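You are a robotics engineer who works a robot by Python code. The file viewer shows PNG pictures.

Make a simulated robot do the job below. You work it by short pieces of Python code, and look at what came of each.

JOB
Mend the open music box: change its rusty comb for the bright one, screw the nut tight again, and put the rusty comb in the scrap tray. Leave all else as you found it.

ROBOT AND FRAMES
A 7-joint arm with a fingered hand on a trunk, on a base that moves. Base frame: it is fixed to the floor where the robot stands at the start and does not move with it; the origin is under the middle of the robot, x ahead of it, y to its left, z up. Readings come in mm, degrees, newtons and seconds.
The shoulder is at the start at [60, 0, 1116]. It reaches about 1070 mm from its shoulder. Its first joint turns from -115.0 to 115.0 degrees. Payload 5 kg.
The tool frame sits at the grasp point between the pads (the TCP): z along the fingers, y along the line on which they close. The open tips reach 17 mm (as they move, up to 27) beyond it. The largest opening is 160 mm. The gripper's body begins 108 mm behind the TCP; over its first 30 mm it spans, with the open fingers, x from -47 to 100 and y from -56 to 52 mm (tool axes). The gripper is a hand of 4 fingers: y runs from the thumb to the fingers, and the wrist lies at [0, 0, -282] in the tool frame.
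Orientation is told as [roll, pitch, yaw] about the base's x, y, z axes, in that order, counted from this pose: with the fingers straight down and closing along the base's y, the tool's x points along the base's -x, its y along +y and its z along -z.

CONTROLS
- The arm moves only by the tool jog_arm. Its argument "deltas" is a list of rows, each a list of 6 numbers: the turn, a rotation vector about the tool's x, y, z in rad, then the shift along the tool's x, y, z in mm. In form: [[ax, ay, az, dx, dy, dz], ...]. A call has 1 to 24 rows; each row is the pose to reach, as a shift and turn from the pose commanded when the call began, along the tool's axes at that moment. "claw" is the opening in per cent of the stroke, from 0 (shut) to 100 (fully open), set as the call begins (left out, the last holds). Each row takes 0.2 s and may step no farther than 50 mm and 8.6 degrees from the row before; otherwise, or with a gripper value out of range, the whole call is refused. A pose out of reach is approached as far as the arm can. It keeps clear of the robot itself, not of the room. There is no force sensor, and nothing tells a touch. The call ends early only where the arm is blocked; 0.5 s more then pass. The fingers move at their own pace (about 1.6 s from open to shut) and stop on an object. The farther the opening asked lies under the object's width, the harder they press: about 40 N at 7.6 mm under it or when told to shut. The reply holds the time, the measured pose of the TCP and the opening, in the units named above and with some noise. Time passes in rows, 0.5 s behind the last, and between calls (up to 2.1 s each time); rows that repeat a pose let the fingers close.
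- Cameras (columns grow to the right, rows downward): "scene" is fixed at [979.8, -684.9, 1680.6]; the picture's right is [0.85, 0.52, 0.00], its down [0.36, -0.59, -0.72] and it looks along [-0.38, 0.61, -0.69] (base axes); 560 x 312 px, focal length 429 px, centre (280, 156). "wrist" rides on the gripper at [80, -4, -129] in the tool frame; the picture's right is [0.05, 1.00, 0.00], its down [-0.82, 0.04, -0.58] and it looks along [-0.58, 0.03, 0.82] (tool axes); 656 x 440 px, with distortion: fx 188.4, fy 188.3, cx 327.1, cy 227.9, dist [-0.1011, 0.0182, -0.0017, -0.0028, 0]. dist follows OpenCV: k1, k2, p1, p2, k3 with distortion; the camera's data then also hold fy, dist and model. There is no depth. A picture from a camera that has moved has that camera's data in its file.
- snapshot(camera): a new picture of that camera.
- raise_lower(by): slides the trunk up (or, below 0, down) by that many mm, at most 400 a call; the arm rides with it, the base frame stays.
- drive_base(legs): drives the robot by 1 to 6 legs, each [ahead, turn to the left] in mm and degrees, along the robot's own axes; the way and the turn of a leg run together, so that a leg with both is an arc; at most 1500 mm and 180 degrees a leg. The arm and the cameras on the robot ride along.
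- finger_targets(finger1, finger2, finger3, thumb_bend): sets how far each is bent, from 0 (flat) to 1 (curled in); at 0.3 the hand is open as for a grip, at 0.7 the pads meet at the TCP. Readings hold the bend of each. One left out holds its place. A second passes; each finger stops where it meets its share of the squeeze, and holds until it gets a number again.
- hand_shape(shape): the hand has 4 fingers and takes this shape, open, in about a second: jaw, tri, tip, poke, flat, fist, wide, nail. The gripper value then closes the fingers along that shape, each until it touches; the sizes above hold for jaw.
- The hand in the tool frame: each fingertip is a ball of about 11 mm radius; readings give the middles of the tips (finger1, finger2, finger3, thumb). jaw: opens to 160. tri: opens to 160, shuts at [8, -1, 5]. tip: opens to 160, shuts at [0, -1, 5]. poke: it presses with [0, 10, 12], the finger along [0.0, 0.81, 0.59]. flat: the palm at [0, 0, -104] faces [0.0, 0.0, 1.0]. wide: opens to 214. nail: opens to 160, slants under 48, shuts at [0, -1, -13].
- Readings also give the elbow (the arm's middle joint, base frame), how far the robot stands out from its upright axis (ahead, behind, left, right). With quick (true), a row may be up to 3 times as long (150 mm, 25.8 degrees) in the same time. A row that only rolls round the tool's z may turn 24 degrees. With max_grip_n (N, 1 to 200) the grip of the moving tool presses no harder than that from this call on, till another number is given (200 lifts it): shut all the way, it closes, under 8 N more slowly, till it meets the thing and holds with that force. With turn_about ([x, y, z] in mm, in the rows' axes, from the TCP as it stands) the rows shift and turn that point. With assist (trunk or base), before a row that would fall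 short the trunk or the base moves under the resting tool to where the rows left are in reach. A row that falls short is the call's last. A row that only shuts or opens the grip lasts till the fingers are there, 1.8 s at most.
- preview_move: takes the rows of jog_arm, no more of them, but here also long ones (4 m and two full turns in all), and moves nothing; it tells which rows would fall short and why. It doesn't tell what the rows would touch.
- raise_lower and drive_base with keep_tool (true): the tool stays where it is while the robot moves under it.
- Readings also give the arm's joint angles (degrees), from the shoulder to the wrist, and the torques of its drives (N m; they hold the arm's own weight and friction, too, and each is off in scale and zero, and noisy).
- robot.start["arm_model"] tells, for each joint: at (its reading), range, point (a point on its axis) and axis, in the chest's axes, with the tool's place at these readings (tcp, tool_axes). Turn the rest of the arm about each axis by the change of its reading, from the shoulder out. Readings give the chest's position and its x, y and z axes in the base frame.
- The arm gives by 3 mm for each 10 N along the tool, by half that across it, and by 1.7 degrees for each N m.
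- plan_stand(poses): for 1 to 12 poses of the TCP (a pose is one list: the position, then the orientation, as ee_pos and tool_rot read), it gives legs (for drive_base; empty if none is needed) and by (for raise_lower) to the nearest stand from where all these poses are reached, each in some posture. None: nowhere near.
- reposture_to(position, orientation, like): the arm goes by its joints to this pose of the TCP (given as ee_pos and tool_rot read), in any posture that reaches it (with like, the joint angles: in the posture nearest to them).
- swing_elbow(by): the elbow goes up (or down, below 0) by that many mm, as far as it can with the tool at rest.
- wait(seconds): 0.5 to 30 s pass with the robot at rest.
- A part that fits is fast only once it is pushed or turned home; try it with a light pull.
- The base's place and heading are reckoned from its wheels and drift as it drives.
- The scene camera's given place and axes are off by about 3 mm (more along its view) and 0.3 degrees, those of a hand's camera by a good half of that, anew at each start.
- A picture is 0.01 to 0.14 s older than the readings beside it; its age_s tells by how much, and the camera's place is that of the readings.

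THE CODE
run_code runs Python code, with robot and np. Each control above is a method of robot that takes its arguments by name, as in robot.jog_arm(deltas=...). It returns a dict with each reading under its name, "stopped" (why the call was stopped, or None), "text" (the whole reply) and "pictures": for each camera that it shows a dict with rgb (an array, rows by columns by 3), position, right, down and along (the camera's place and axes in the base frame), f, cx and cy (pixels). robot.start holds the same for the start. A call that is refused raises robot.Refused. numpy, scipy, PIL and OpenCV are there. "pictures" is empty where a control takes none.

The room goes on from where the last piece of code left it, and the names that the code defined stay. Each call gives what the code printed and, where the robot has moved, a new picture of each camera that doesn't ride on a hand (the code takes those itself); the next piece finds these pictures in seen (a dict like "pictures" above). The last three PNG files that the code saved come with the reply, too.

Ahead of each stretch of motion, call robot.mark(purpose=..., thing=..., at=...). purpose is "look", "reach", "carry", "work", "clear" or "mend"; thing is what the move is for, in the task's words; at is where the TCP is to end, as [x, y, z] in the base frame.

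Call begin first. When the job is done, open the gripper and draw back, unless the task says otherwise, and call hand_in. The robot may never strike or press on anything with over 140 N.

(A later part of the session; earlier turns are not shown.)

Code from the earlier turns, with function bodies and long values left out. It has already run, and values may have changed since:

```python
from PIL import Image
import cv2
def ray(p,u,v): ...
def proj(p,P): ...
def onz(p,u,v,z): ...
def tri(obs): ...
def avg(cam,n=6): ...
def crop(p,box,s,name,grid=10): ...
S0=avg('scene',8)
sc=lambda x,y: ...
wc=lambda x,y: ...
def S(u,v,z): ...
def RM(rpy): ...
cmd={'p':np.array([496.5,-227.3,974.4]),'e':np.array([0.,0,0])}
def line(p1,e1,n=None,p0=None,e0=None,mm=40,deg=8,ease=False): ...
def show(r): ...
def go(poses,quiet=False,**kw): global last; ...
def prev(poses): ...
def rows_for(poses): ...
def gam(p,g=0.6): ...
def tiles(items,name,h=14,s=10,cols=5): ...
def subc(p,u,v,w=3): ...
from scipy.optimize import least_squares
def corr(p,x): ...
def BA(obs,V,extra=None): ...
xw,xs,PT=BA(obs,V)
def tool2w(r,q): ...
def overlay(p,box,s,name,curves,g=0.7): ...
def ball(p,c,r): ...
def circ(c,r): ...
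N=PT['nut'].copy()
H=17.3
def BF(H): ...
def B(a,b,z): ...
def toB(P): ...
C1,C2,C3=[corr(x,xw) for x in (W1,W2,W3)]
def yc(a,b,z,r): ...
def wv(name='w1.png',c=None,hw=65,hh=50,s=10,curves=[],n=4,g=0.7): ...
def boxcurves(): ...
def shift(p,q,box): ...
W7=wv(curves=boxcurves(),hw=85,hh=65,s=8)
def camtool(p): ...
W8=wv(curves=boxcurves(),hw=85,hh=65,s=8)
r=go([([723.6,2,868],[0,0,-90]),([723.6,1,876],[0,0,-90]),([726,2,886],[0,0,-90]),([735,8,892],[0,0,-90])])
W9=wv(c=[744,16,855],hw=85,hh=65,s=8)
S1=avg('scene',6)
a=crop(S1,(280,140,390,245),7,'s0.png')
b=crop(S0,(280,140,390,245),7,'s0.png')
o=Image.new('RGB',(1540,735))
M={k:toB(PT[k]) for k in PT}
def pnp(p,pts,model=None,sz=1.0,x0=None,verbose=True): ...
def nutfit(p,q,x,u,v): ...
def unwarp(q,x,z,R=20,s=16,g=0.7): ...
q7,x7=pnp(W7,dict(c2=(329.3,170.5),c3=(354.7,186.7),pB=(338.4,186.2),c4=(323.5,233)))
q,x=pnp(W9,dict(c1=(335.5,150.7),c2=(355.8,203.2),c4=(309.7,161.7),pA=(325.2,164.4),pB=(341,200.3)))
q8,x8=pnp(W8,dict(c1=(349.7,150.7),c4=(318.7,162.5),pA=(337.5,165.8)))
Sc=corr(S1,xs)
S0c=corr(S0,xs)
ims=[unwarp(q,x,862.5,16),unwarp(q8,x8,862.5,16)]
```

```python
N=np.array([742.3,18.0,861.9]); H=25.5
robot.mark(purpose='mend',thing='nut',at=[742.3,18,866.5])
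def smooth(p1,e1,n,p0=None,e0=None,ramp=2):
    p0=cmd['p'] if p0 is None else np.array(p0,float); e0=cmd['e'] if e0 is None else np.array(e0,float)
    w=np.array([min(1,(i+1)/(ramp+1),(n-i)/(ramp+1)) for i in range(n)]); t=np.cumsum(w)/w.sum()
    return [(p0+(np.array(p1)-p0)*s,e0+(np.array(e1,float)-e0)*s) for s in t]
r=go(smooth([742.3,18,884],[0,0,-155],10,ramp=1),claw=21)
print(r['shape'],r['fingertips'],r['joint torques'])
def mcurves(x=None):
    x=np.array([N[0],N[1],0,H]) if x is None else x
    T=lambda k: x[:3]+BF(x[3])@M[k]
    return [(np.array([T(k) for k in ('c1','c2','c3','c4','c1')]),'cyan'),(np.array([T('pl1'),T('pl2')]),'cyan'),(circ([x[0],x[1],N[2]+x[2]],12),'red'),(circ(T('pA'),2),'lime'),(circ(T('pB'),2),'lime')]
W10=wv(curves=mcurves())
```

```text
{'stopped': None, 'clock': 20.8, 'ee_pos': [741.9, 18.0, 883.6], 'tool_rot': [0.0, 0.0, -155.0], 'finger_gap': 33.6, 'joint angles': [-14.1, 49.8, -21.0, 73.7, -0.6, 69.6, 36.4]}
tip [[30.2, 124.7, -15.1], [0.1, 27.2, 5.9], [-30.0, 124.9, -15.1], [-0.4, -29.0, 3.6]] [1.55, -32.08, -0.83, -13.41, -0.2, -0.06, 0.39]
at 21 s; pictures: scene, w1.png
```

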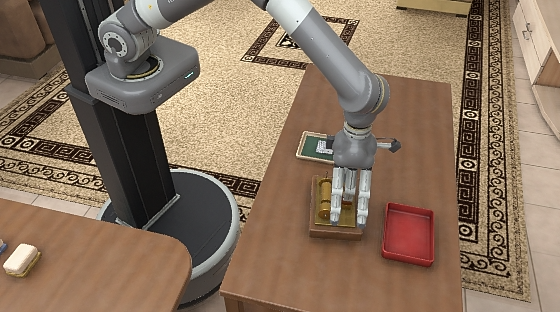

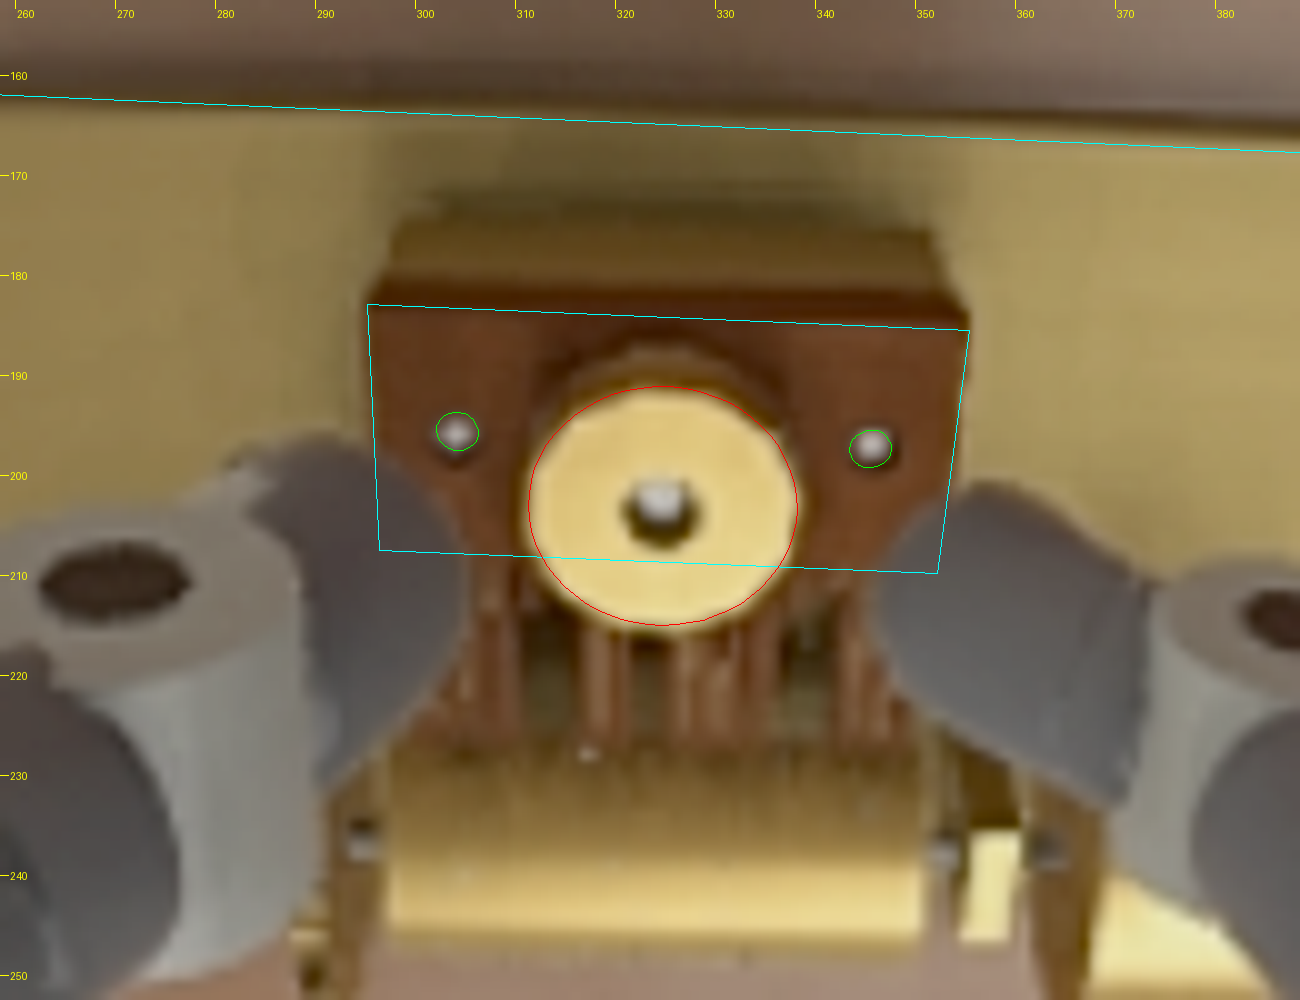

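```python
pp=[742.5,18,866.6]
r=go(smooth(pp,[0,0,-155],4,ramp=1))
r=go([(pp,[0,0,-155])]*5,claw=0,max_grip_n=18)
print(r['bend'],r['fingertips'],r['joint torques'])
N[2]=863
W11=wv(curves=mcurves())
```

```text
{'stopped': None, 'clock': 21.9, 'ee_pos': [742.5, 18.2, 867.6], 'tool_rot': [0.1, 0.0, -154.9], 'finger_gap': 34.3, 'joint angles': [-14.0, 51.0, -20.7, 73.9, 0.3, 67.7, 36.8]}
{'stopped': None, 'clock': 23.8, 'ee_pos': [741.5, 20.1, 866.4], 'tool_rot': [-0.4, 0.0, -154.7], 'finger_gap': 23.2, 'joint angles': [-13.7, 51.1, -20.4, 73.8, 0.4, 68.0, 36.4]}
[0.19, 0.66, 0.18, 0.64] [[29.7, 104.1, 0.1], [-0.1, 18.9, 4.8], [-29.7, 106.4, -0.2], [-0.3, -25.3, 3.2]] [0.93, -30.86, -0.59, -11.91, -0.15, -0.1, 0.51]
at 24 s; pictures: scene, w1.png
```

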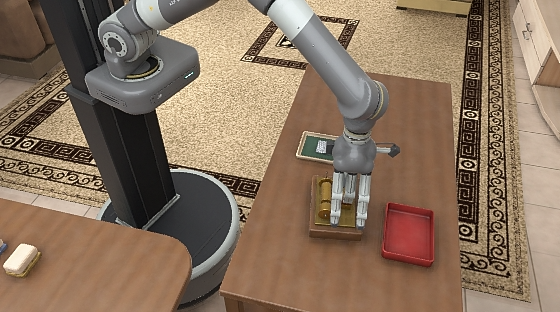

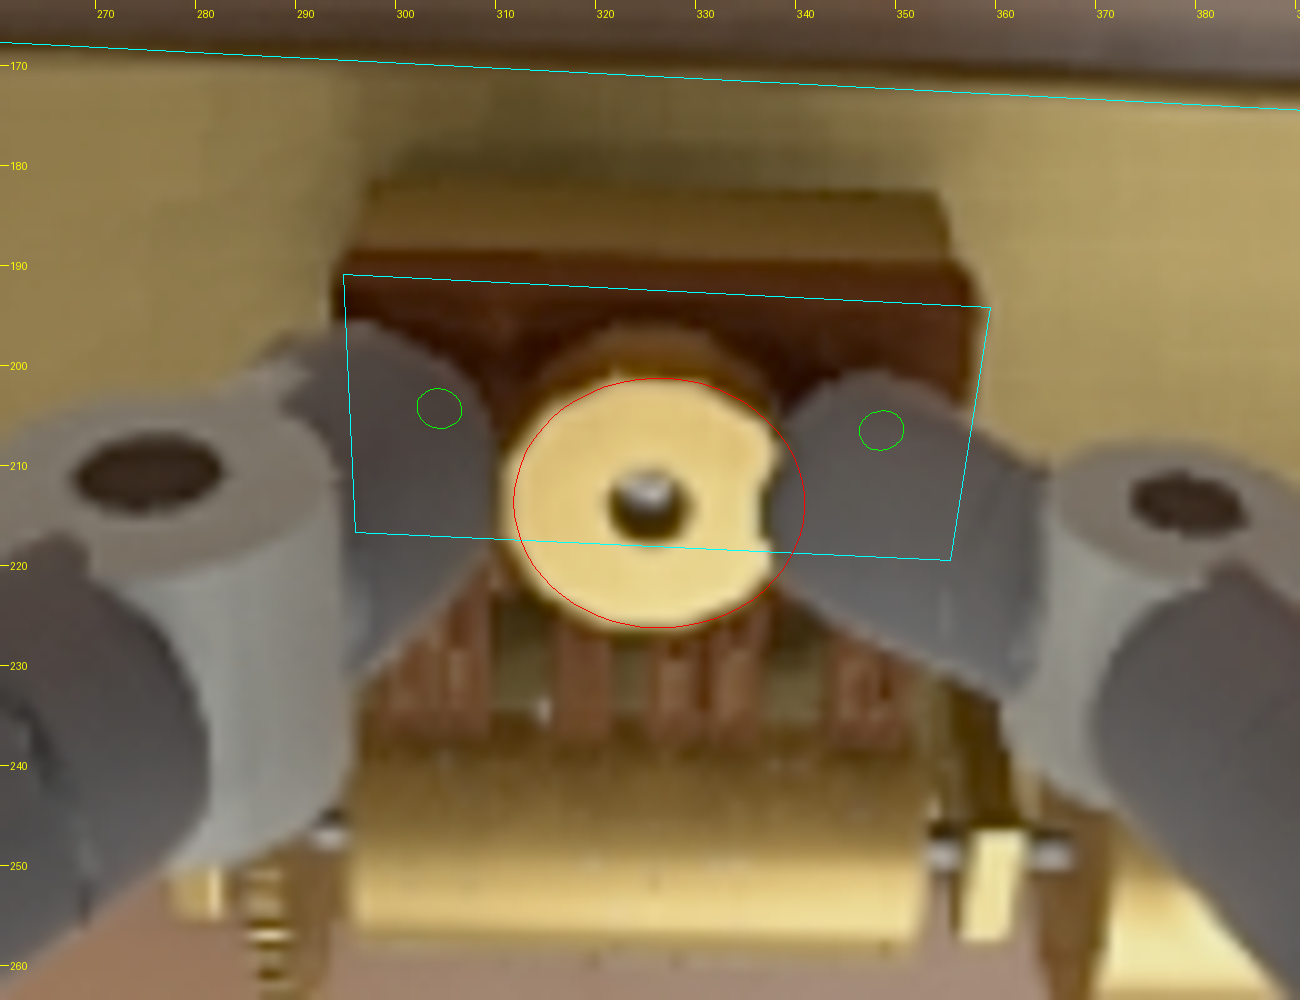

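```python
pp=[742.5,18,868.8]
r=go([(pp,[0,0,-155])]*2)
print(r['bend'],r['fingertips'],r['joint torques'])
W12=wv(curves=mcurves())
```

```text
{'stopped': None, 'clock': 24.7, 'ee_pos': [741.6, 19.9, 866.5], 'tool_rot': [-0.4, -0.1, -154.7], 'finger_gap': 23.1, 'joint angles': [-13.7, 51.1, -20.4, 73.7, 0.4, 68.2, 36.3]}
[0.27, 0.66, 0.23, 0.64] [[29.5, 94.8, 4.1], [-0.1, 18.9, 4.8], [-29.6, 98.9, 3.7], [-0.3, -25.3, 3.2]] [2.91, -32.61, -2.27, -12.56, -0.73, -0.26, 0.46]
at 25 s; pictures: scene, w1.png
```

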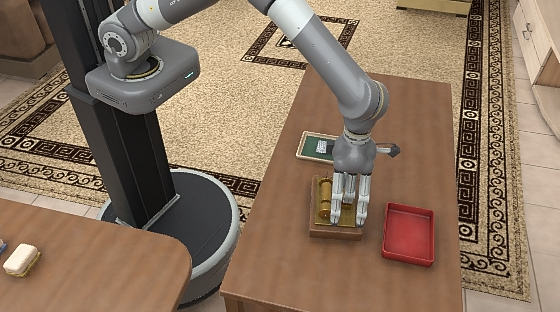

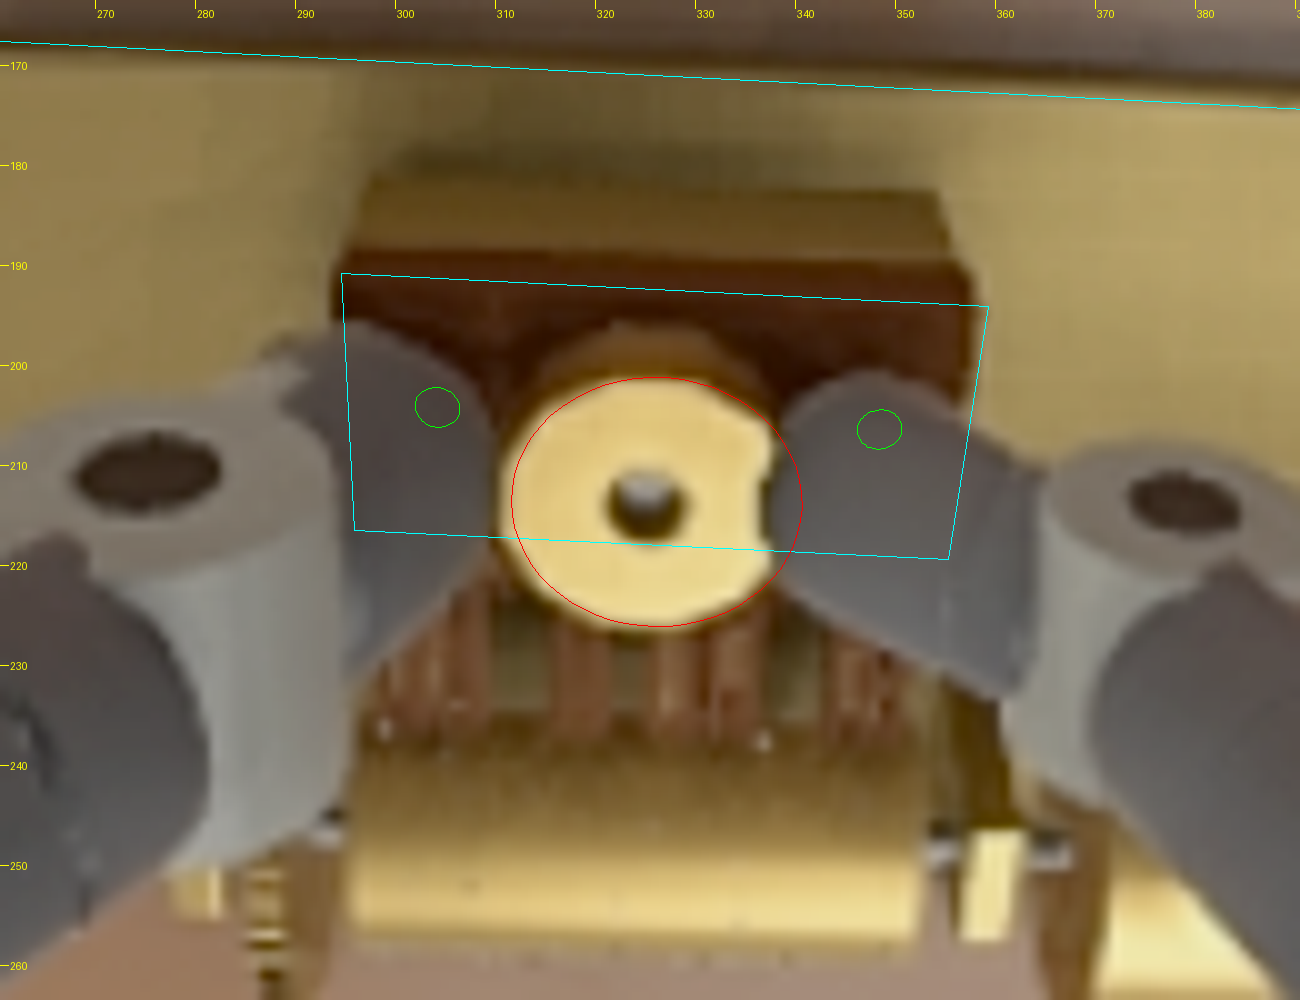

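```python
pp=[742.5,18,869.6]
r=go([(pp,[0,0,-155])]*2,claw=20)
print(r['bend'],r['fingertips'],r['joint torques'])
W13=wv('w0.png',curves=mcurves())
r=go([(pp,[0,0,-155])]*4,claw=0,max_grip_n=15)
print(r['bend'],r['fingertips'],r['joint torques'])
W14=wv(curves=mcurves())
```

```text
{'stopped': None, 'clock': 26.0, 'ee_pos': [740.9, 17.0, 870.2], 'tool_rot': [0.0, -0.1, -154.9], 'finger_gap': 31.7, 'joint angles': [-13.9, 50.9, -20.7, 74.0, 0.2, 67.9, 36.7]}
[0.01, 0.62, 0.01, 0.62] [[29.6, 125.3, -16.4], [0.7, 26.6, 7.0], [-29.5, 124.8, -15.0], [0.1, -28.9, 4.0]] [-0.04, -32.0, -0.51, -12.2, 0.04, -0.17, 0.47]
{'stopped': None, 'clock': 27.5, 'ee_pos': [741.4, 17.8, 869.4], 'tool_rot': [-0.2, -0.1, -154.9], 'finger_gap': 19.8, 'joint angles': [-13.8, 50.9, -20.6, 73.9, 0.3, 68.1, 36.5]}
[0.11, 0.66, 0.12, 0.64] [[29.7, 114.7, -5.7], [-0.5, 18.8, 5.3], [-30.5, 113.3, -5.4], [-0.1, -22.7, 4.1]] [1.03, -31.74, -1.15, -12.65, -0.19, -0.35, 0.45]
at 28 s; pictures: scene, w0.png, w1.png
```

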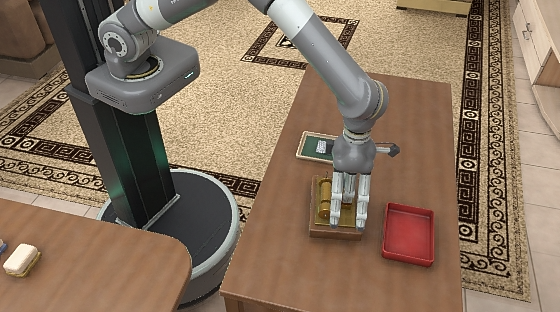

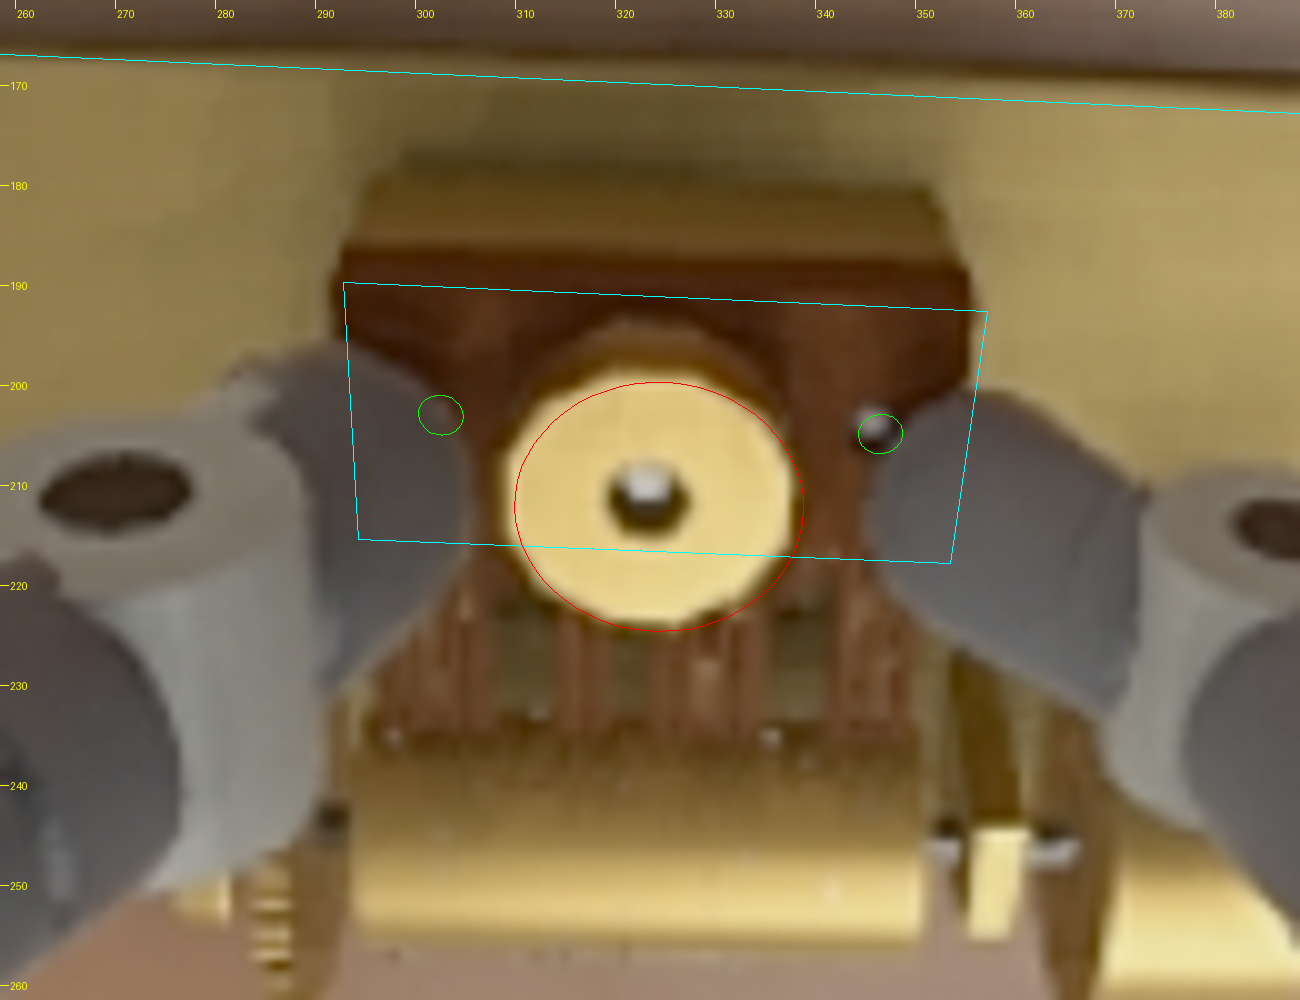

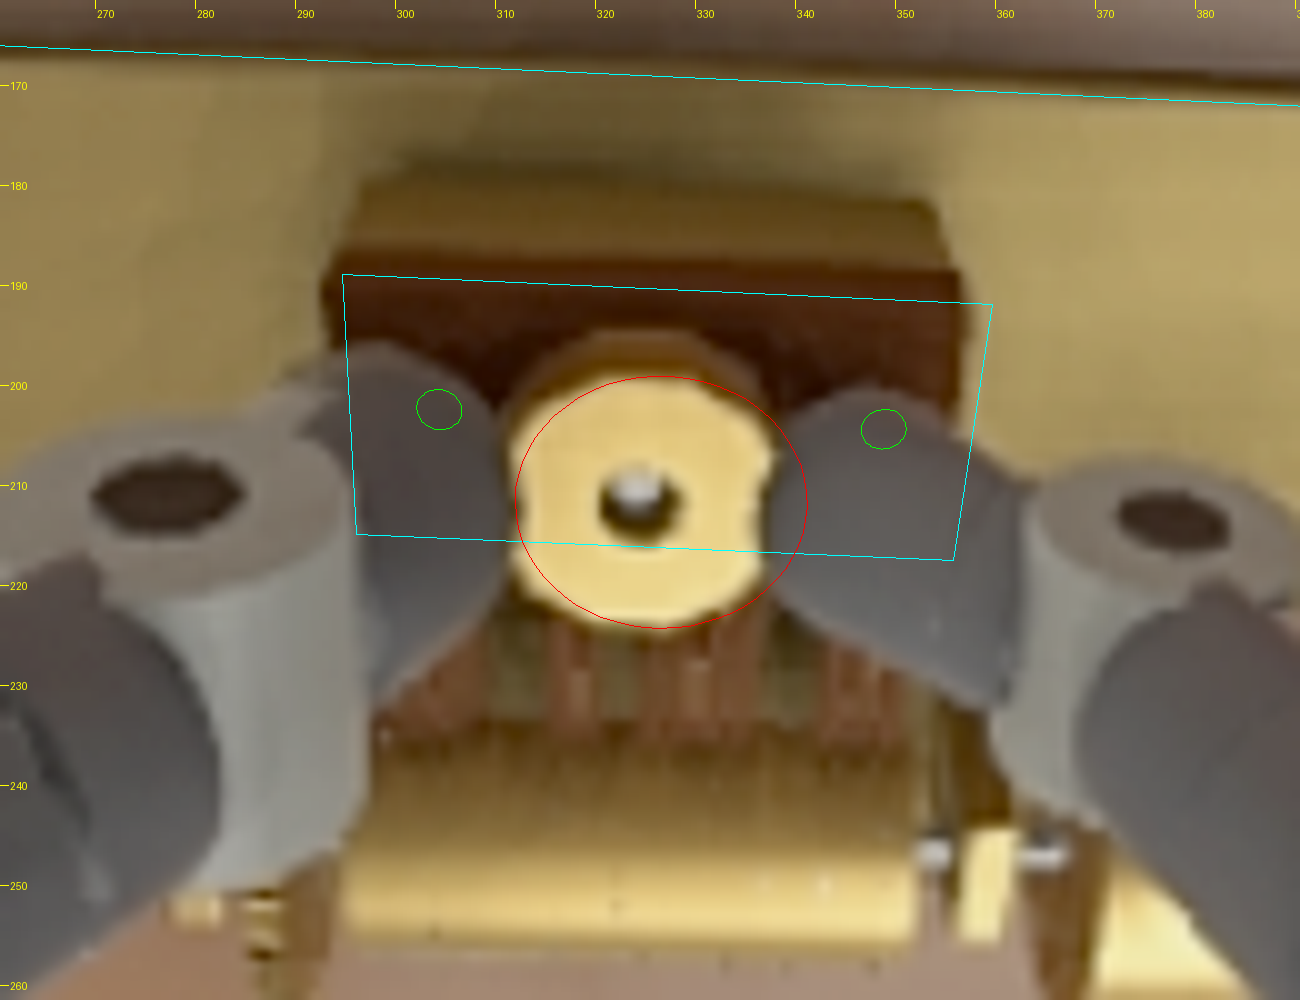

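```python
robot.mark(purpose='work',thing='nut',at=[742.2,18.7,871])
N[:2]=[742.0,18.9]; H=26.2
r=go(smooth([742.2,18.7,870.0],[0,0,-110],10))
print(r['bend'],r['fingertips'],r['joint torques'])
W15=wv(curves=mcurves())
```

```text
{'stopped': None, 'clock': 29.9, 'ee_pos': [742.8, 17.8, 869.3], 'tool_rot': [-0.2, -0.1, -110.0], 'finger_gap': 19.0, 'joint angles': [-7.7, 49.6, -10.1, 73.8, -9.1, 66.7, -2.0]}
[0.27, 0.66, 0.26, 0.65] [[29.9, 93.4, 5.6], [0.6, 17.7, 6.0], [-30.6, 95.3, 5.0], [-0.1, -22.7, 4.1]] [1.49, -33.29, 0.9, -12.18, -0.25, 0.34, 0.37]
at 30 s; pictures: scene, w1.png
```

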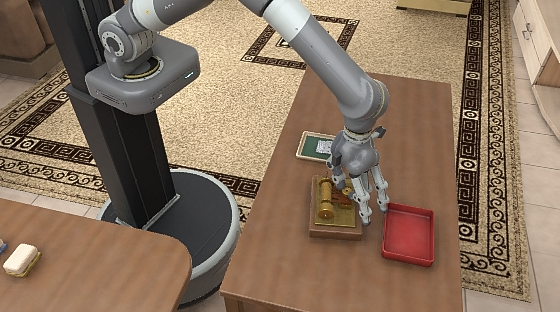

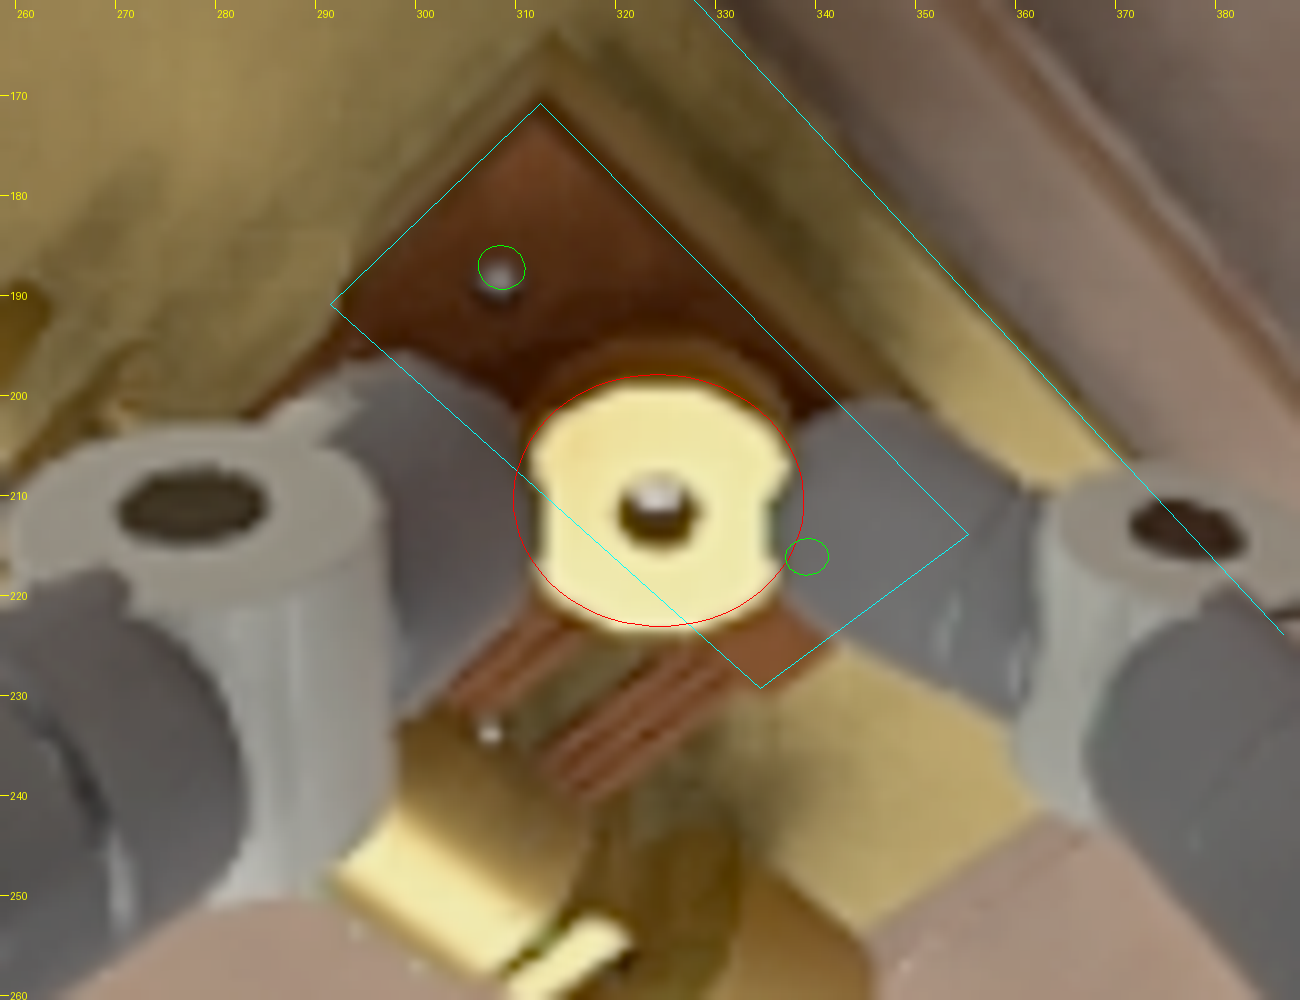

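```python
r=go(smooth([742.2,18.7,870.5],[0,0,-40],14))
print(r['bend'],r['fingertips'],r['joint torques'])
W16=wv(curves=mcurves())
```

```text
{'stopped': None, 'clock': 32.9, 'ee_pos': [742.3, 18.8, 869.1], 'tool_rot': [0.0, 0.3, -40.0], 'finger_gap': 18.6, 'joint angles': [1.8, 49.3, 5.6, 73.8, -23.1, 66.5, -63.7]}
[0.27, 0.66, 0.26, 0.65] [[29.9, 93.4, 5.6], [0.6, 17.7, 6.0], [-30.6, 95.3, 5.0], [-0.4, -22.2, 3.5]] [3.67, -32.94, 2.01, -13.15, -0.79, 0.06, 0.4]
at 33 s; pictures: scene, w1.png
```

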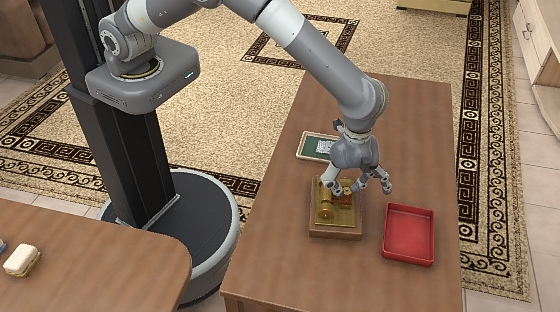

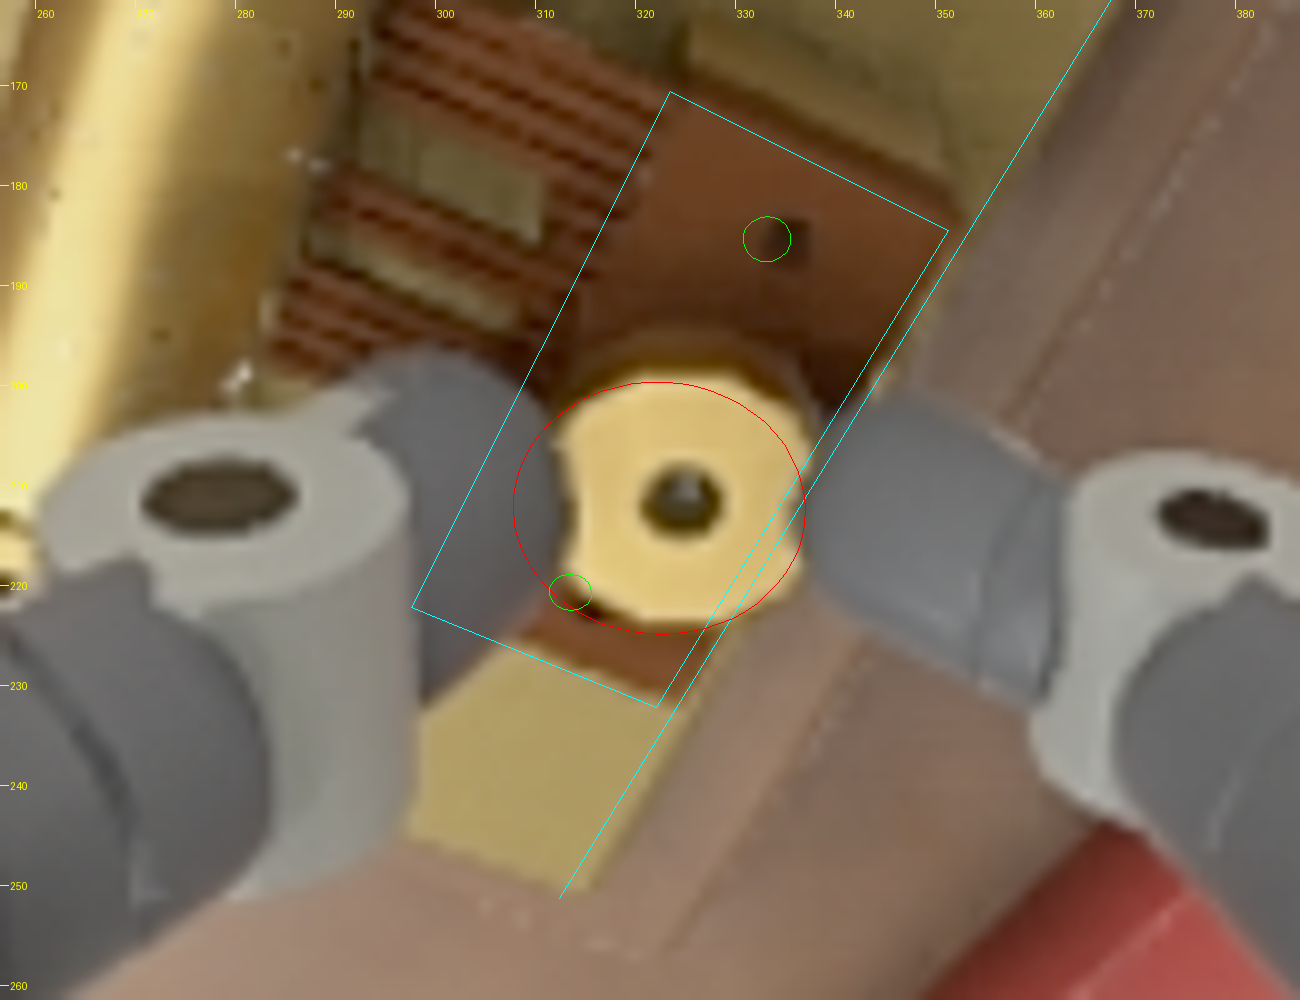

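```python
r=go(smooth([742.2,18.7,871.3],[0,0,26],13))
print(r['bend'],r['fingertips'],r['joint torques'])
W17=wv(curves=mcurves())
Image.fromarray(gam(W17,0.7)['rgb']).resize((1312,880),Image.BICUBIC).save('w0.png')
```

```text
{'stopped': None, 'clock': 35.7, 'ee_pos': [740.4, 19.2, 869.1], 'tool_rot': [0.3, 0.0, 26.0], 'finger_gap': 18.6, 'joint angles': [9.7, 50.4, 18.7, 74.1, -35.3, 67.6, -123.0]}
[0.27, 0.66, 0.26, 0.65] [[29.9, 93.4, 5.6], [0.0, 19.0, 5.6], [-30.6, 95.3, 5.0], [-0.1, -21.9, 3.0]] [4.2, -32.62, 3.65, -13.28, -1.0, 0.03, 0.42]
at 36 s; pictures: scene, w1.png, w0.png
```

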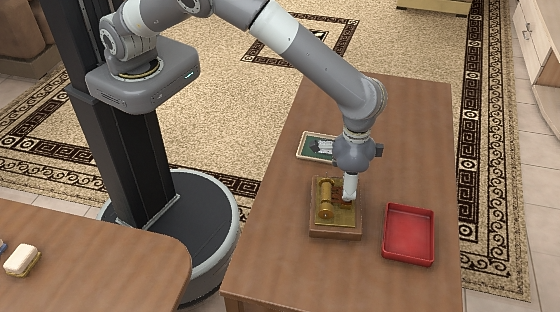

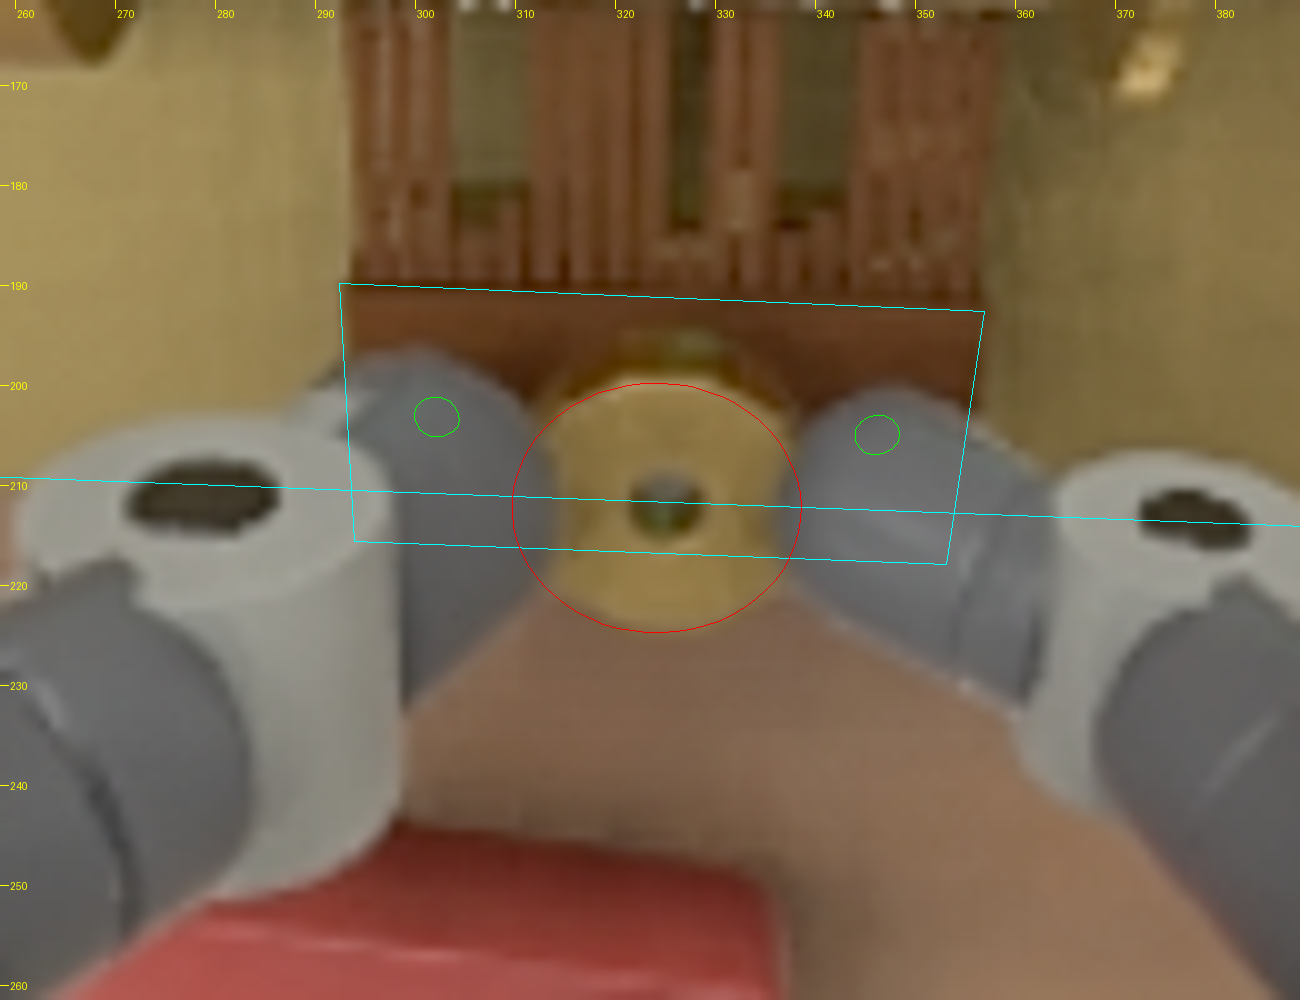

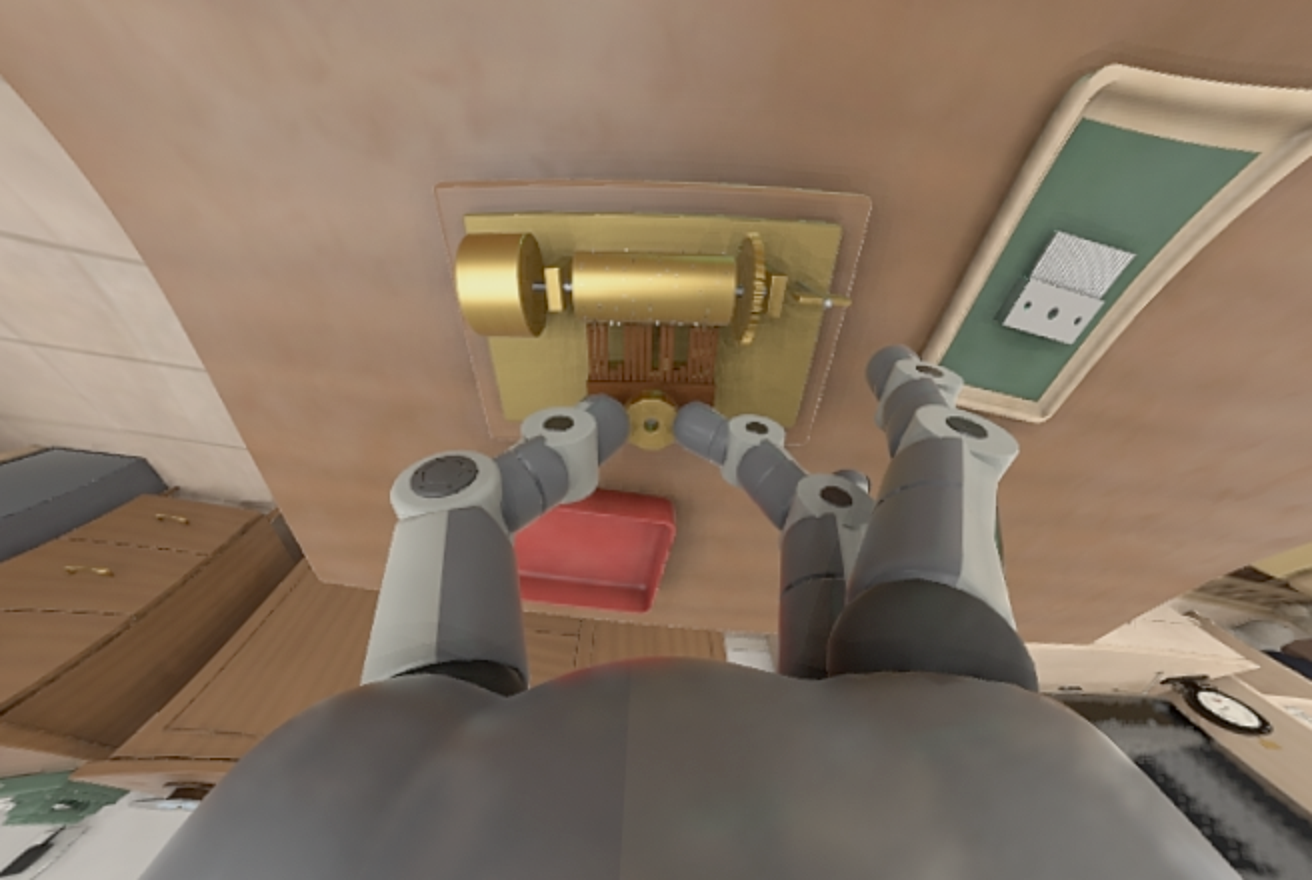

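```python
r=go([([742.0,18.9,874.5],[0,0,26])]*2)
print(r['bend'],r['fingertips'],r['joint torques'])
W18=wv(curves=mcurves())
print(shift(W17,W18,(285,125,365,190)),shift(W17,W18,(316,203,334,222)))
```

```text
{'stopped': None, 'clock': 36.5, 'ee_pos': [739.8, 21.9, 876.0], 'tool_rot': [0.0, 0.1, 26.2], 'finger_gap': 15.5, 'joint angles': [9.5, 49.8, 18.7, 74.3, -35.5, 68.0, -123.0]}
[0.27, 0.7, 0.26, 0.67] [[29.9, 93.4, 5.6], [0.0, 12.0, 3.7], [-30.6, 95.3, 5.0], [-0.3, -12.3, 0.4]] [5.21, -30.03, 2.17, -13.04, -1.39, -1.19, 0.35]
Traceback (most recent call last):
  File "code30", line 5, in <module>
    print(shift(W17,W18,(285,125,365,190)),shift(W17,W18,(316,203,334,222)))
                                           ~~~~~^^^^^^^^^^^^^^^^^^^^^^^^^^^
  File "code16", line 10, in shift
    cc,M=cv2.findTransformECC(a,b,np.eye(2,3,dtype=np.float32),cv2.MOTION_TRANSLATION,(3,100,1e-6),None,3)
         ~~~~~~~~~~~~~~~~~~~~^^^^^^^^^^^^^^^^^^^^^^^^^^^^^^^^^^^^^^^^^^^^^^^^^^^^^^^^^^^^^^^^^^^^^^^^^^^^^
cv2.error: OpenCV(4.12.0) /io/opencv/modules/video/src/ecc.cpp:589: error: (-7:Iterations do not converge) The algorithm stopped before its convergence. The correlation is going to be minimized. Images may be uncorrelated or non-overlapped in function 'findTransformECC'
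at 36 s; pictures: scene, w1.png
```

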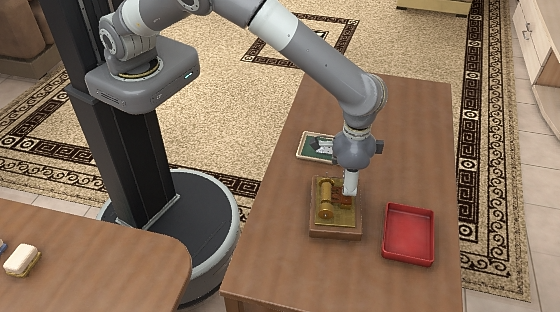

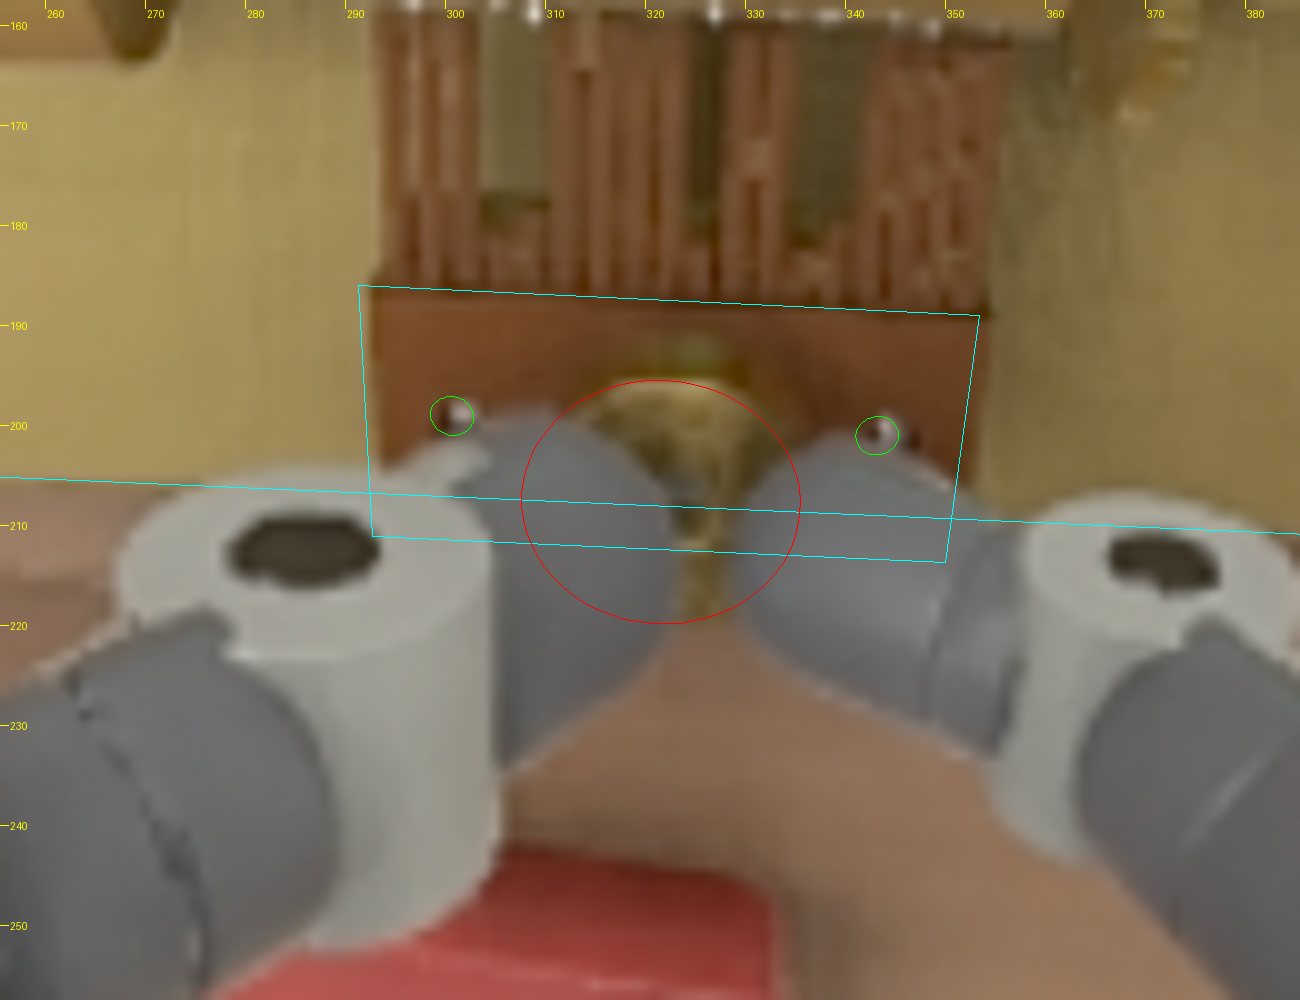

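```python
robot.mark(purpose='reach',thing='nut',at=[742,18.9,868.3])
P=[([742,18.9,880],[0,0,18])]
P+=smooth([742,18.9,880],[0,0,-275],16,p0=P[-1][0],e0=P[-1][1],ramp=2)
r=go(P,claw=21)
print(r['bend'],r['fingertips'],r['joint torques'])
W19=wv(curves=mcurves())
```

```text
{'stopped': None, 'clock': 40.5, 'ee_pos': [739.9, 17.8, 878.2], 'tool_rot': [0.1, -0.1, 84.9], 'finger_gap': 33.0, 'joint angles': [-29.4, 58.8, -49.8, 74.4, 23.4, 78.3, 139.1]}
[0.02, 0.62, 0.02, 0.62] [[29.4, 123.4, -14.1], [0.1, 26.2, 5.7], [-30.3, 124.7, -14.7], [-0.4, -30.1, 3.9]] [1.0, -31.61, -5.3, -10.62, -0.08, 0.01, 0.4]
at 41 s; pictures: scene, w1.png
```

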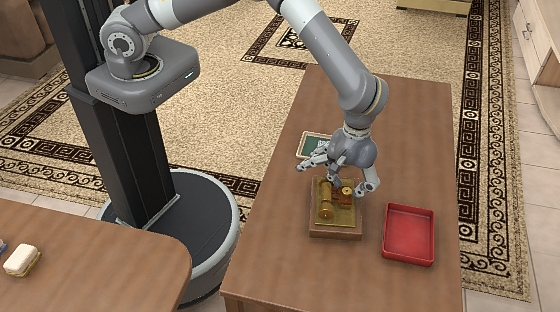

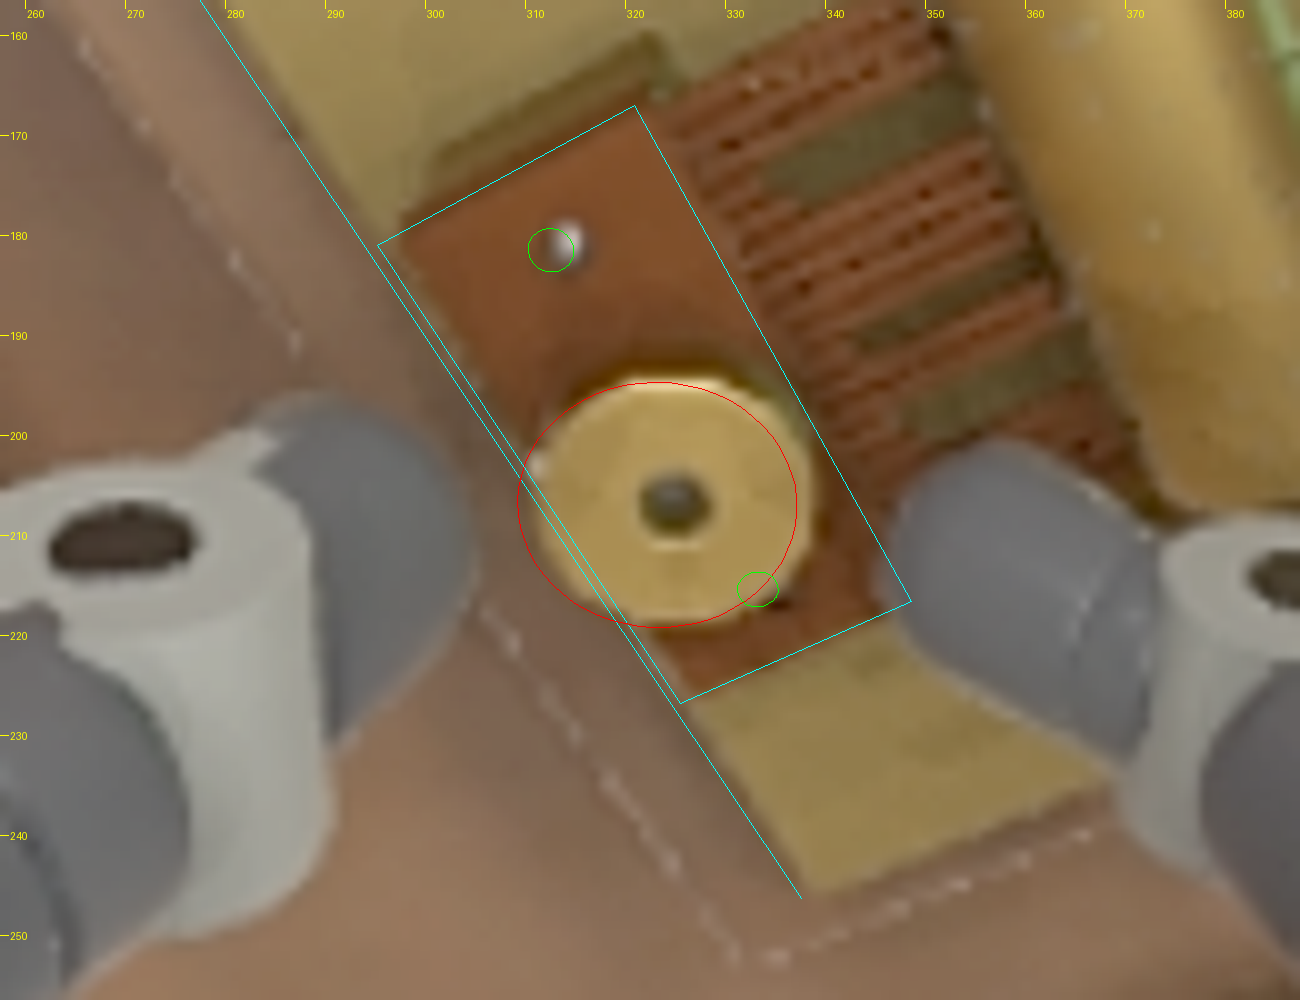

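```python
q,x=pnp(W19,dict(c2=(297.3,180.0),c3=(323.3,166.7),c1=(327,226),pB=(314.3,181),pl1=(338.6,246)))
print(nutfit(W19,q,x,324.9,206.8))
N[:2]=[741.5,19.4]
pp=[741.6,19.4,868.8]
r=go(smooth(pp,[0,0,-275],3,ramp=1))
r=go([(pp,[0,0,-275])]*4,claw=0,max_grip_n=9)
print(r['bend'],r['fingertips'],r['joint torques'])
W20=wv('w0.png',curves=mcurves())
robot.mark(purpose='work',thing='nut',at=[741.6,19.4,870])
r=go(smooth(pp,[0,0,-240],8))
print(r['bend'],r['fingertips'],r['joint torques'])
W21=wv(curves=mcurves())
```

```text
pnp [740.37  18.62  -0.58  25.83] [-0.1  0.2 -0.1 -0.2 -0.   0.3  0.3 -0.1 -0.1 -0.1]
(np.float64(862.9941079736449), np.float64(0.20221460473595304))
{'stopped': None, 'clock': 41.5, 'ee_pos': [739.0, 18.2, 866.4], 'tool_rot': [0.2, -0.1, 85.0], 'finger_gap': 33.0, 'joint angles': [-29.3, 59.5, -49.4, 74.7, 24.3, 77.2, 139.1]}
{'stopped': None, 'clock': 43.6, 'ee_pos': [739.4, 18.0, 866.4], 'tool_rot': [0.1, -0.1, 84.9], 'finger_gap': 20.2, 'joint angles': [-29.3, 59.5, -49.4, 74.7, 24.3, 77.2, 139.2]}
[0.24, 0.66, 0.24, 0.65] [[30.0, 97.7, 2.5], [-0.7, 20.2, 5.7], [-30.2, 98.1, 2.9], [-0.7, -22.4, 4.1]] [0.39, -31.83, -5.43, -10.15, -0.13, 0.4, 0.41]
{'stopped': None, 'clock': 45.6, 'ee_pos': [741.0, 17.8, 866.8], 'tool_rot': [0.0, 0.2, 119.9], 'finger_gap': 20.4, 'joint angles': [-25.4, 56.2, -41.1, 74.5, 17.5, 73.3, 109.7]}
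[0.27, 0.65, 0.27, 0.65] [[30.3, 95.3, 4.8], [-0.7, 20.2, 5.7], [-30.8, 94.0, 3.9], [-0.7, -22.4, 4.1]] [-0.86, -33.37, -3.88, -12.37, 0.3, 0.61, 0.4]
at 46 s; pictures: scene, w0.png, w1.png
```

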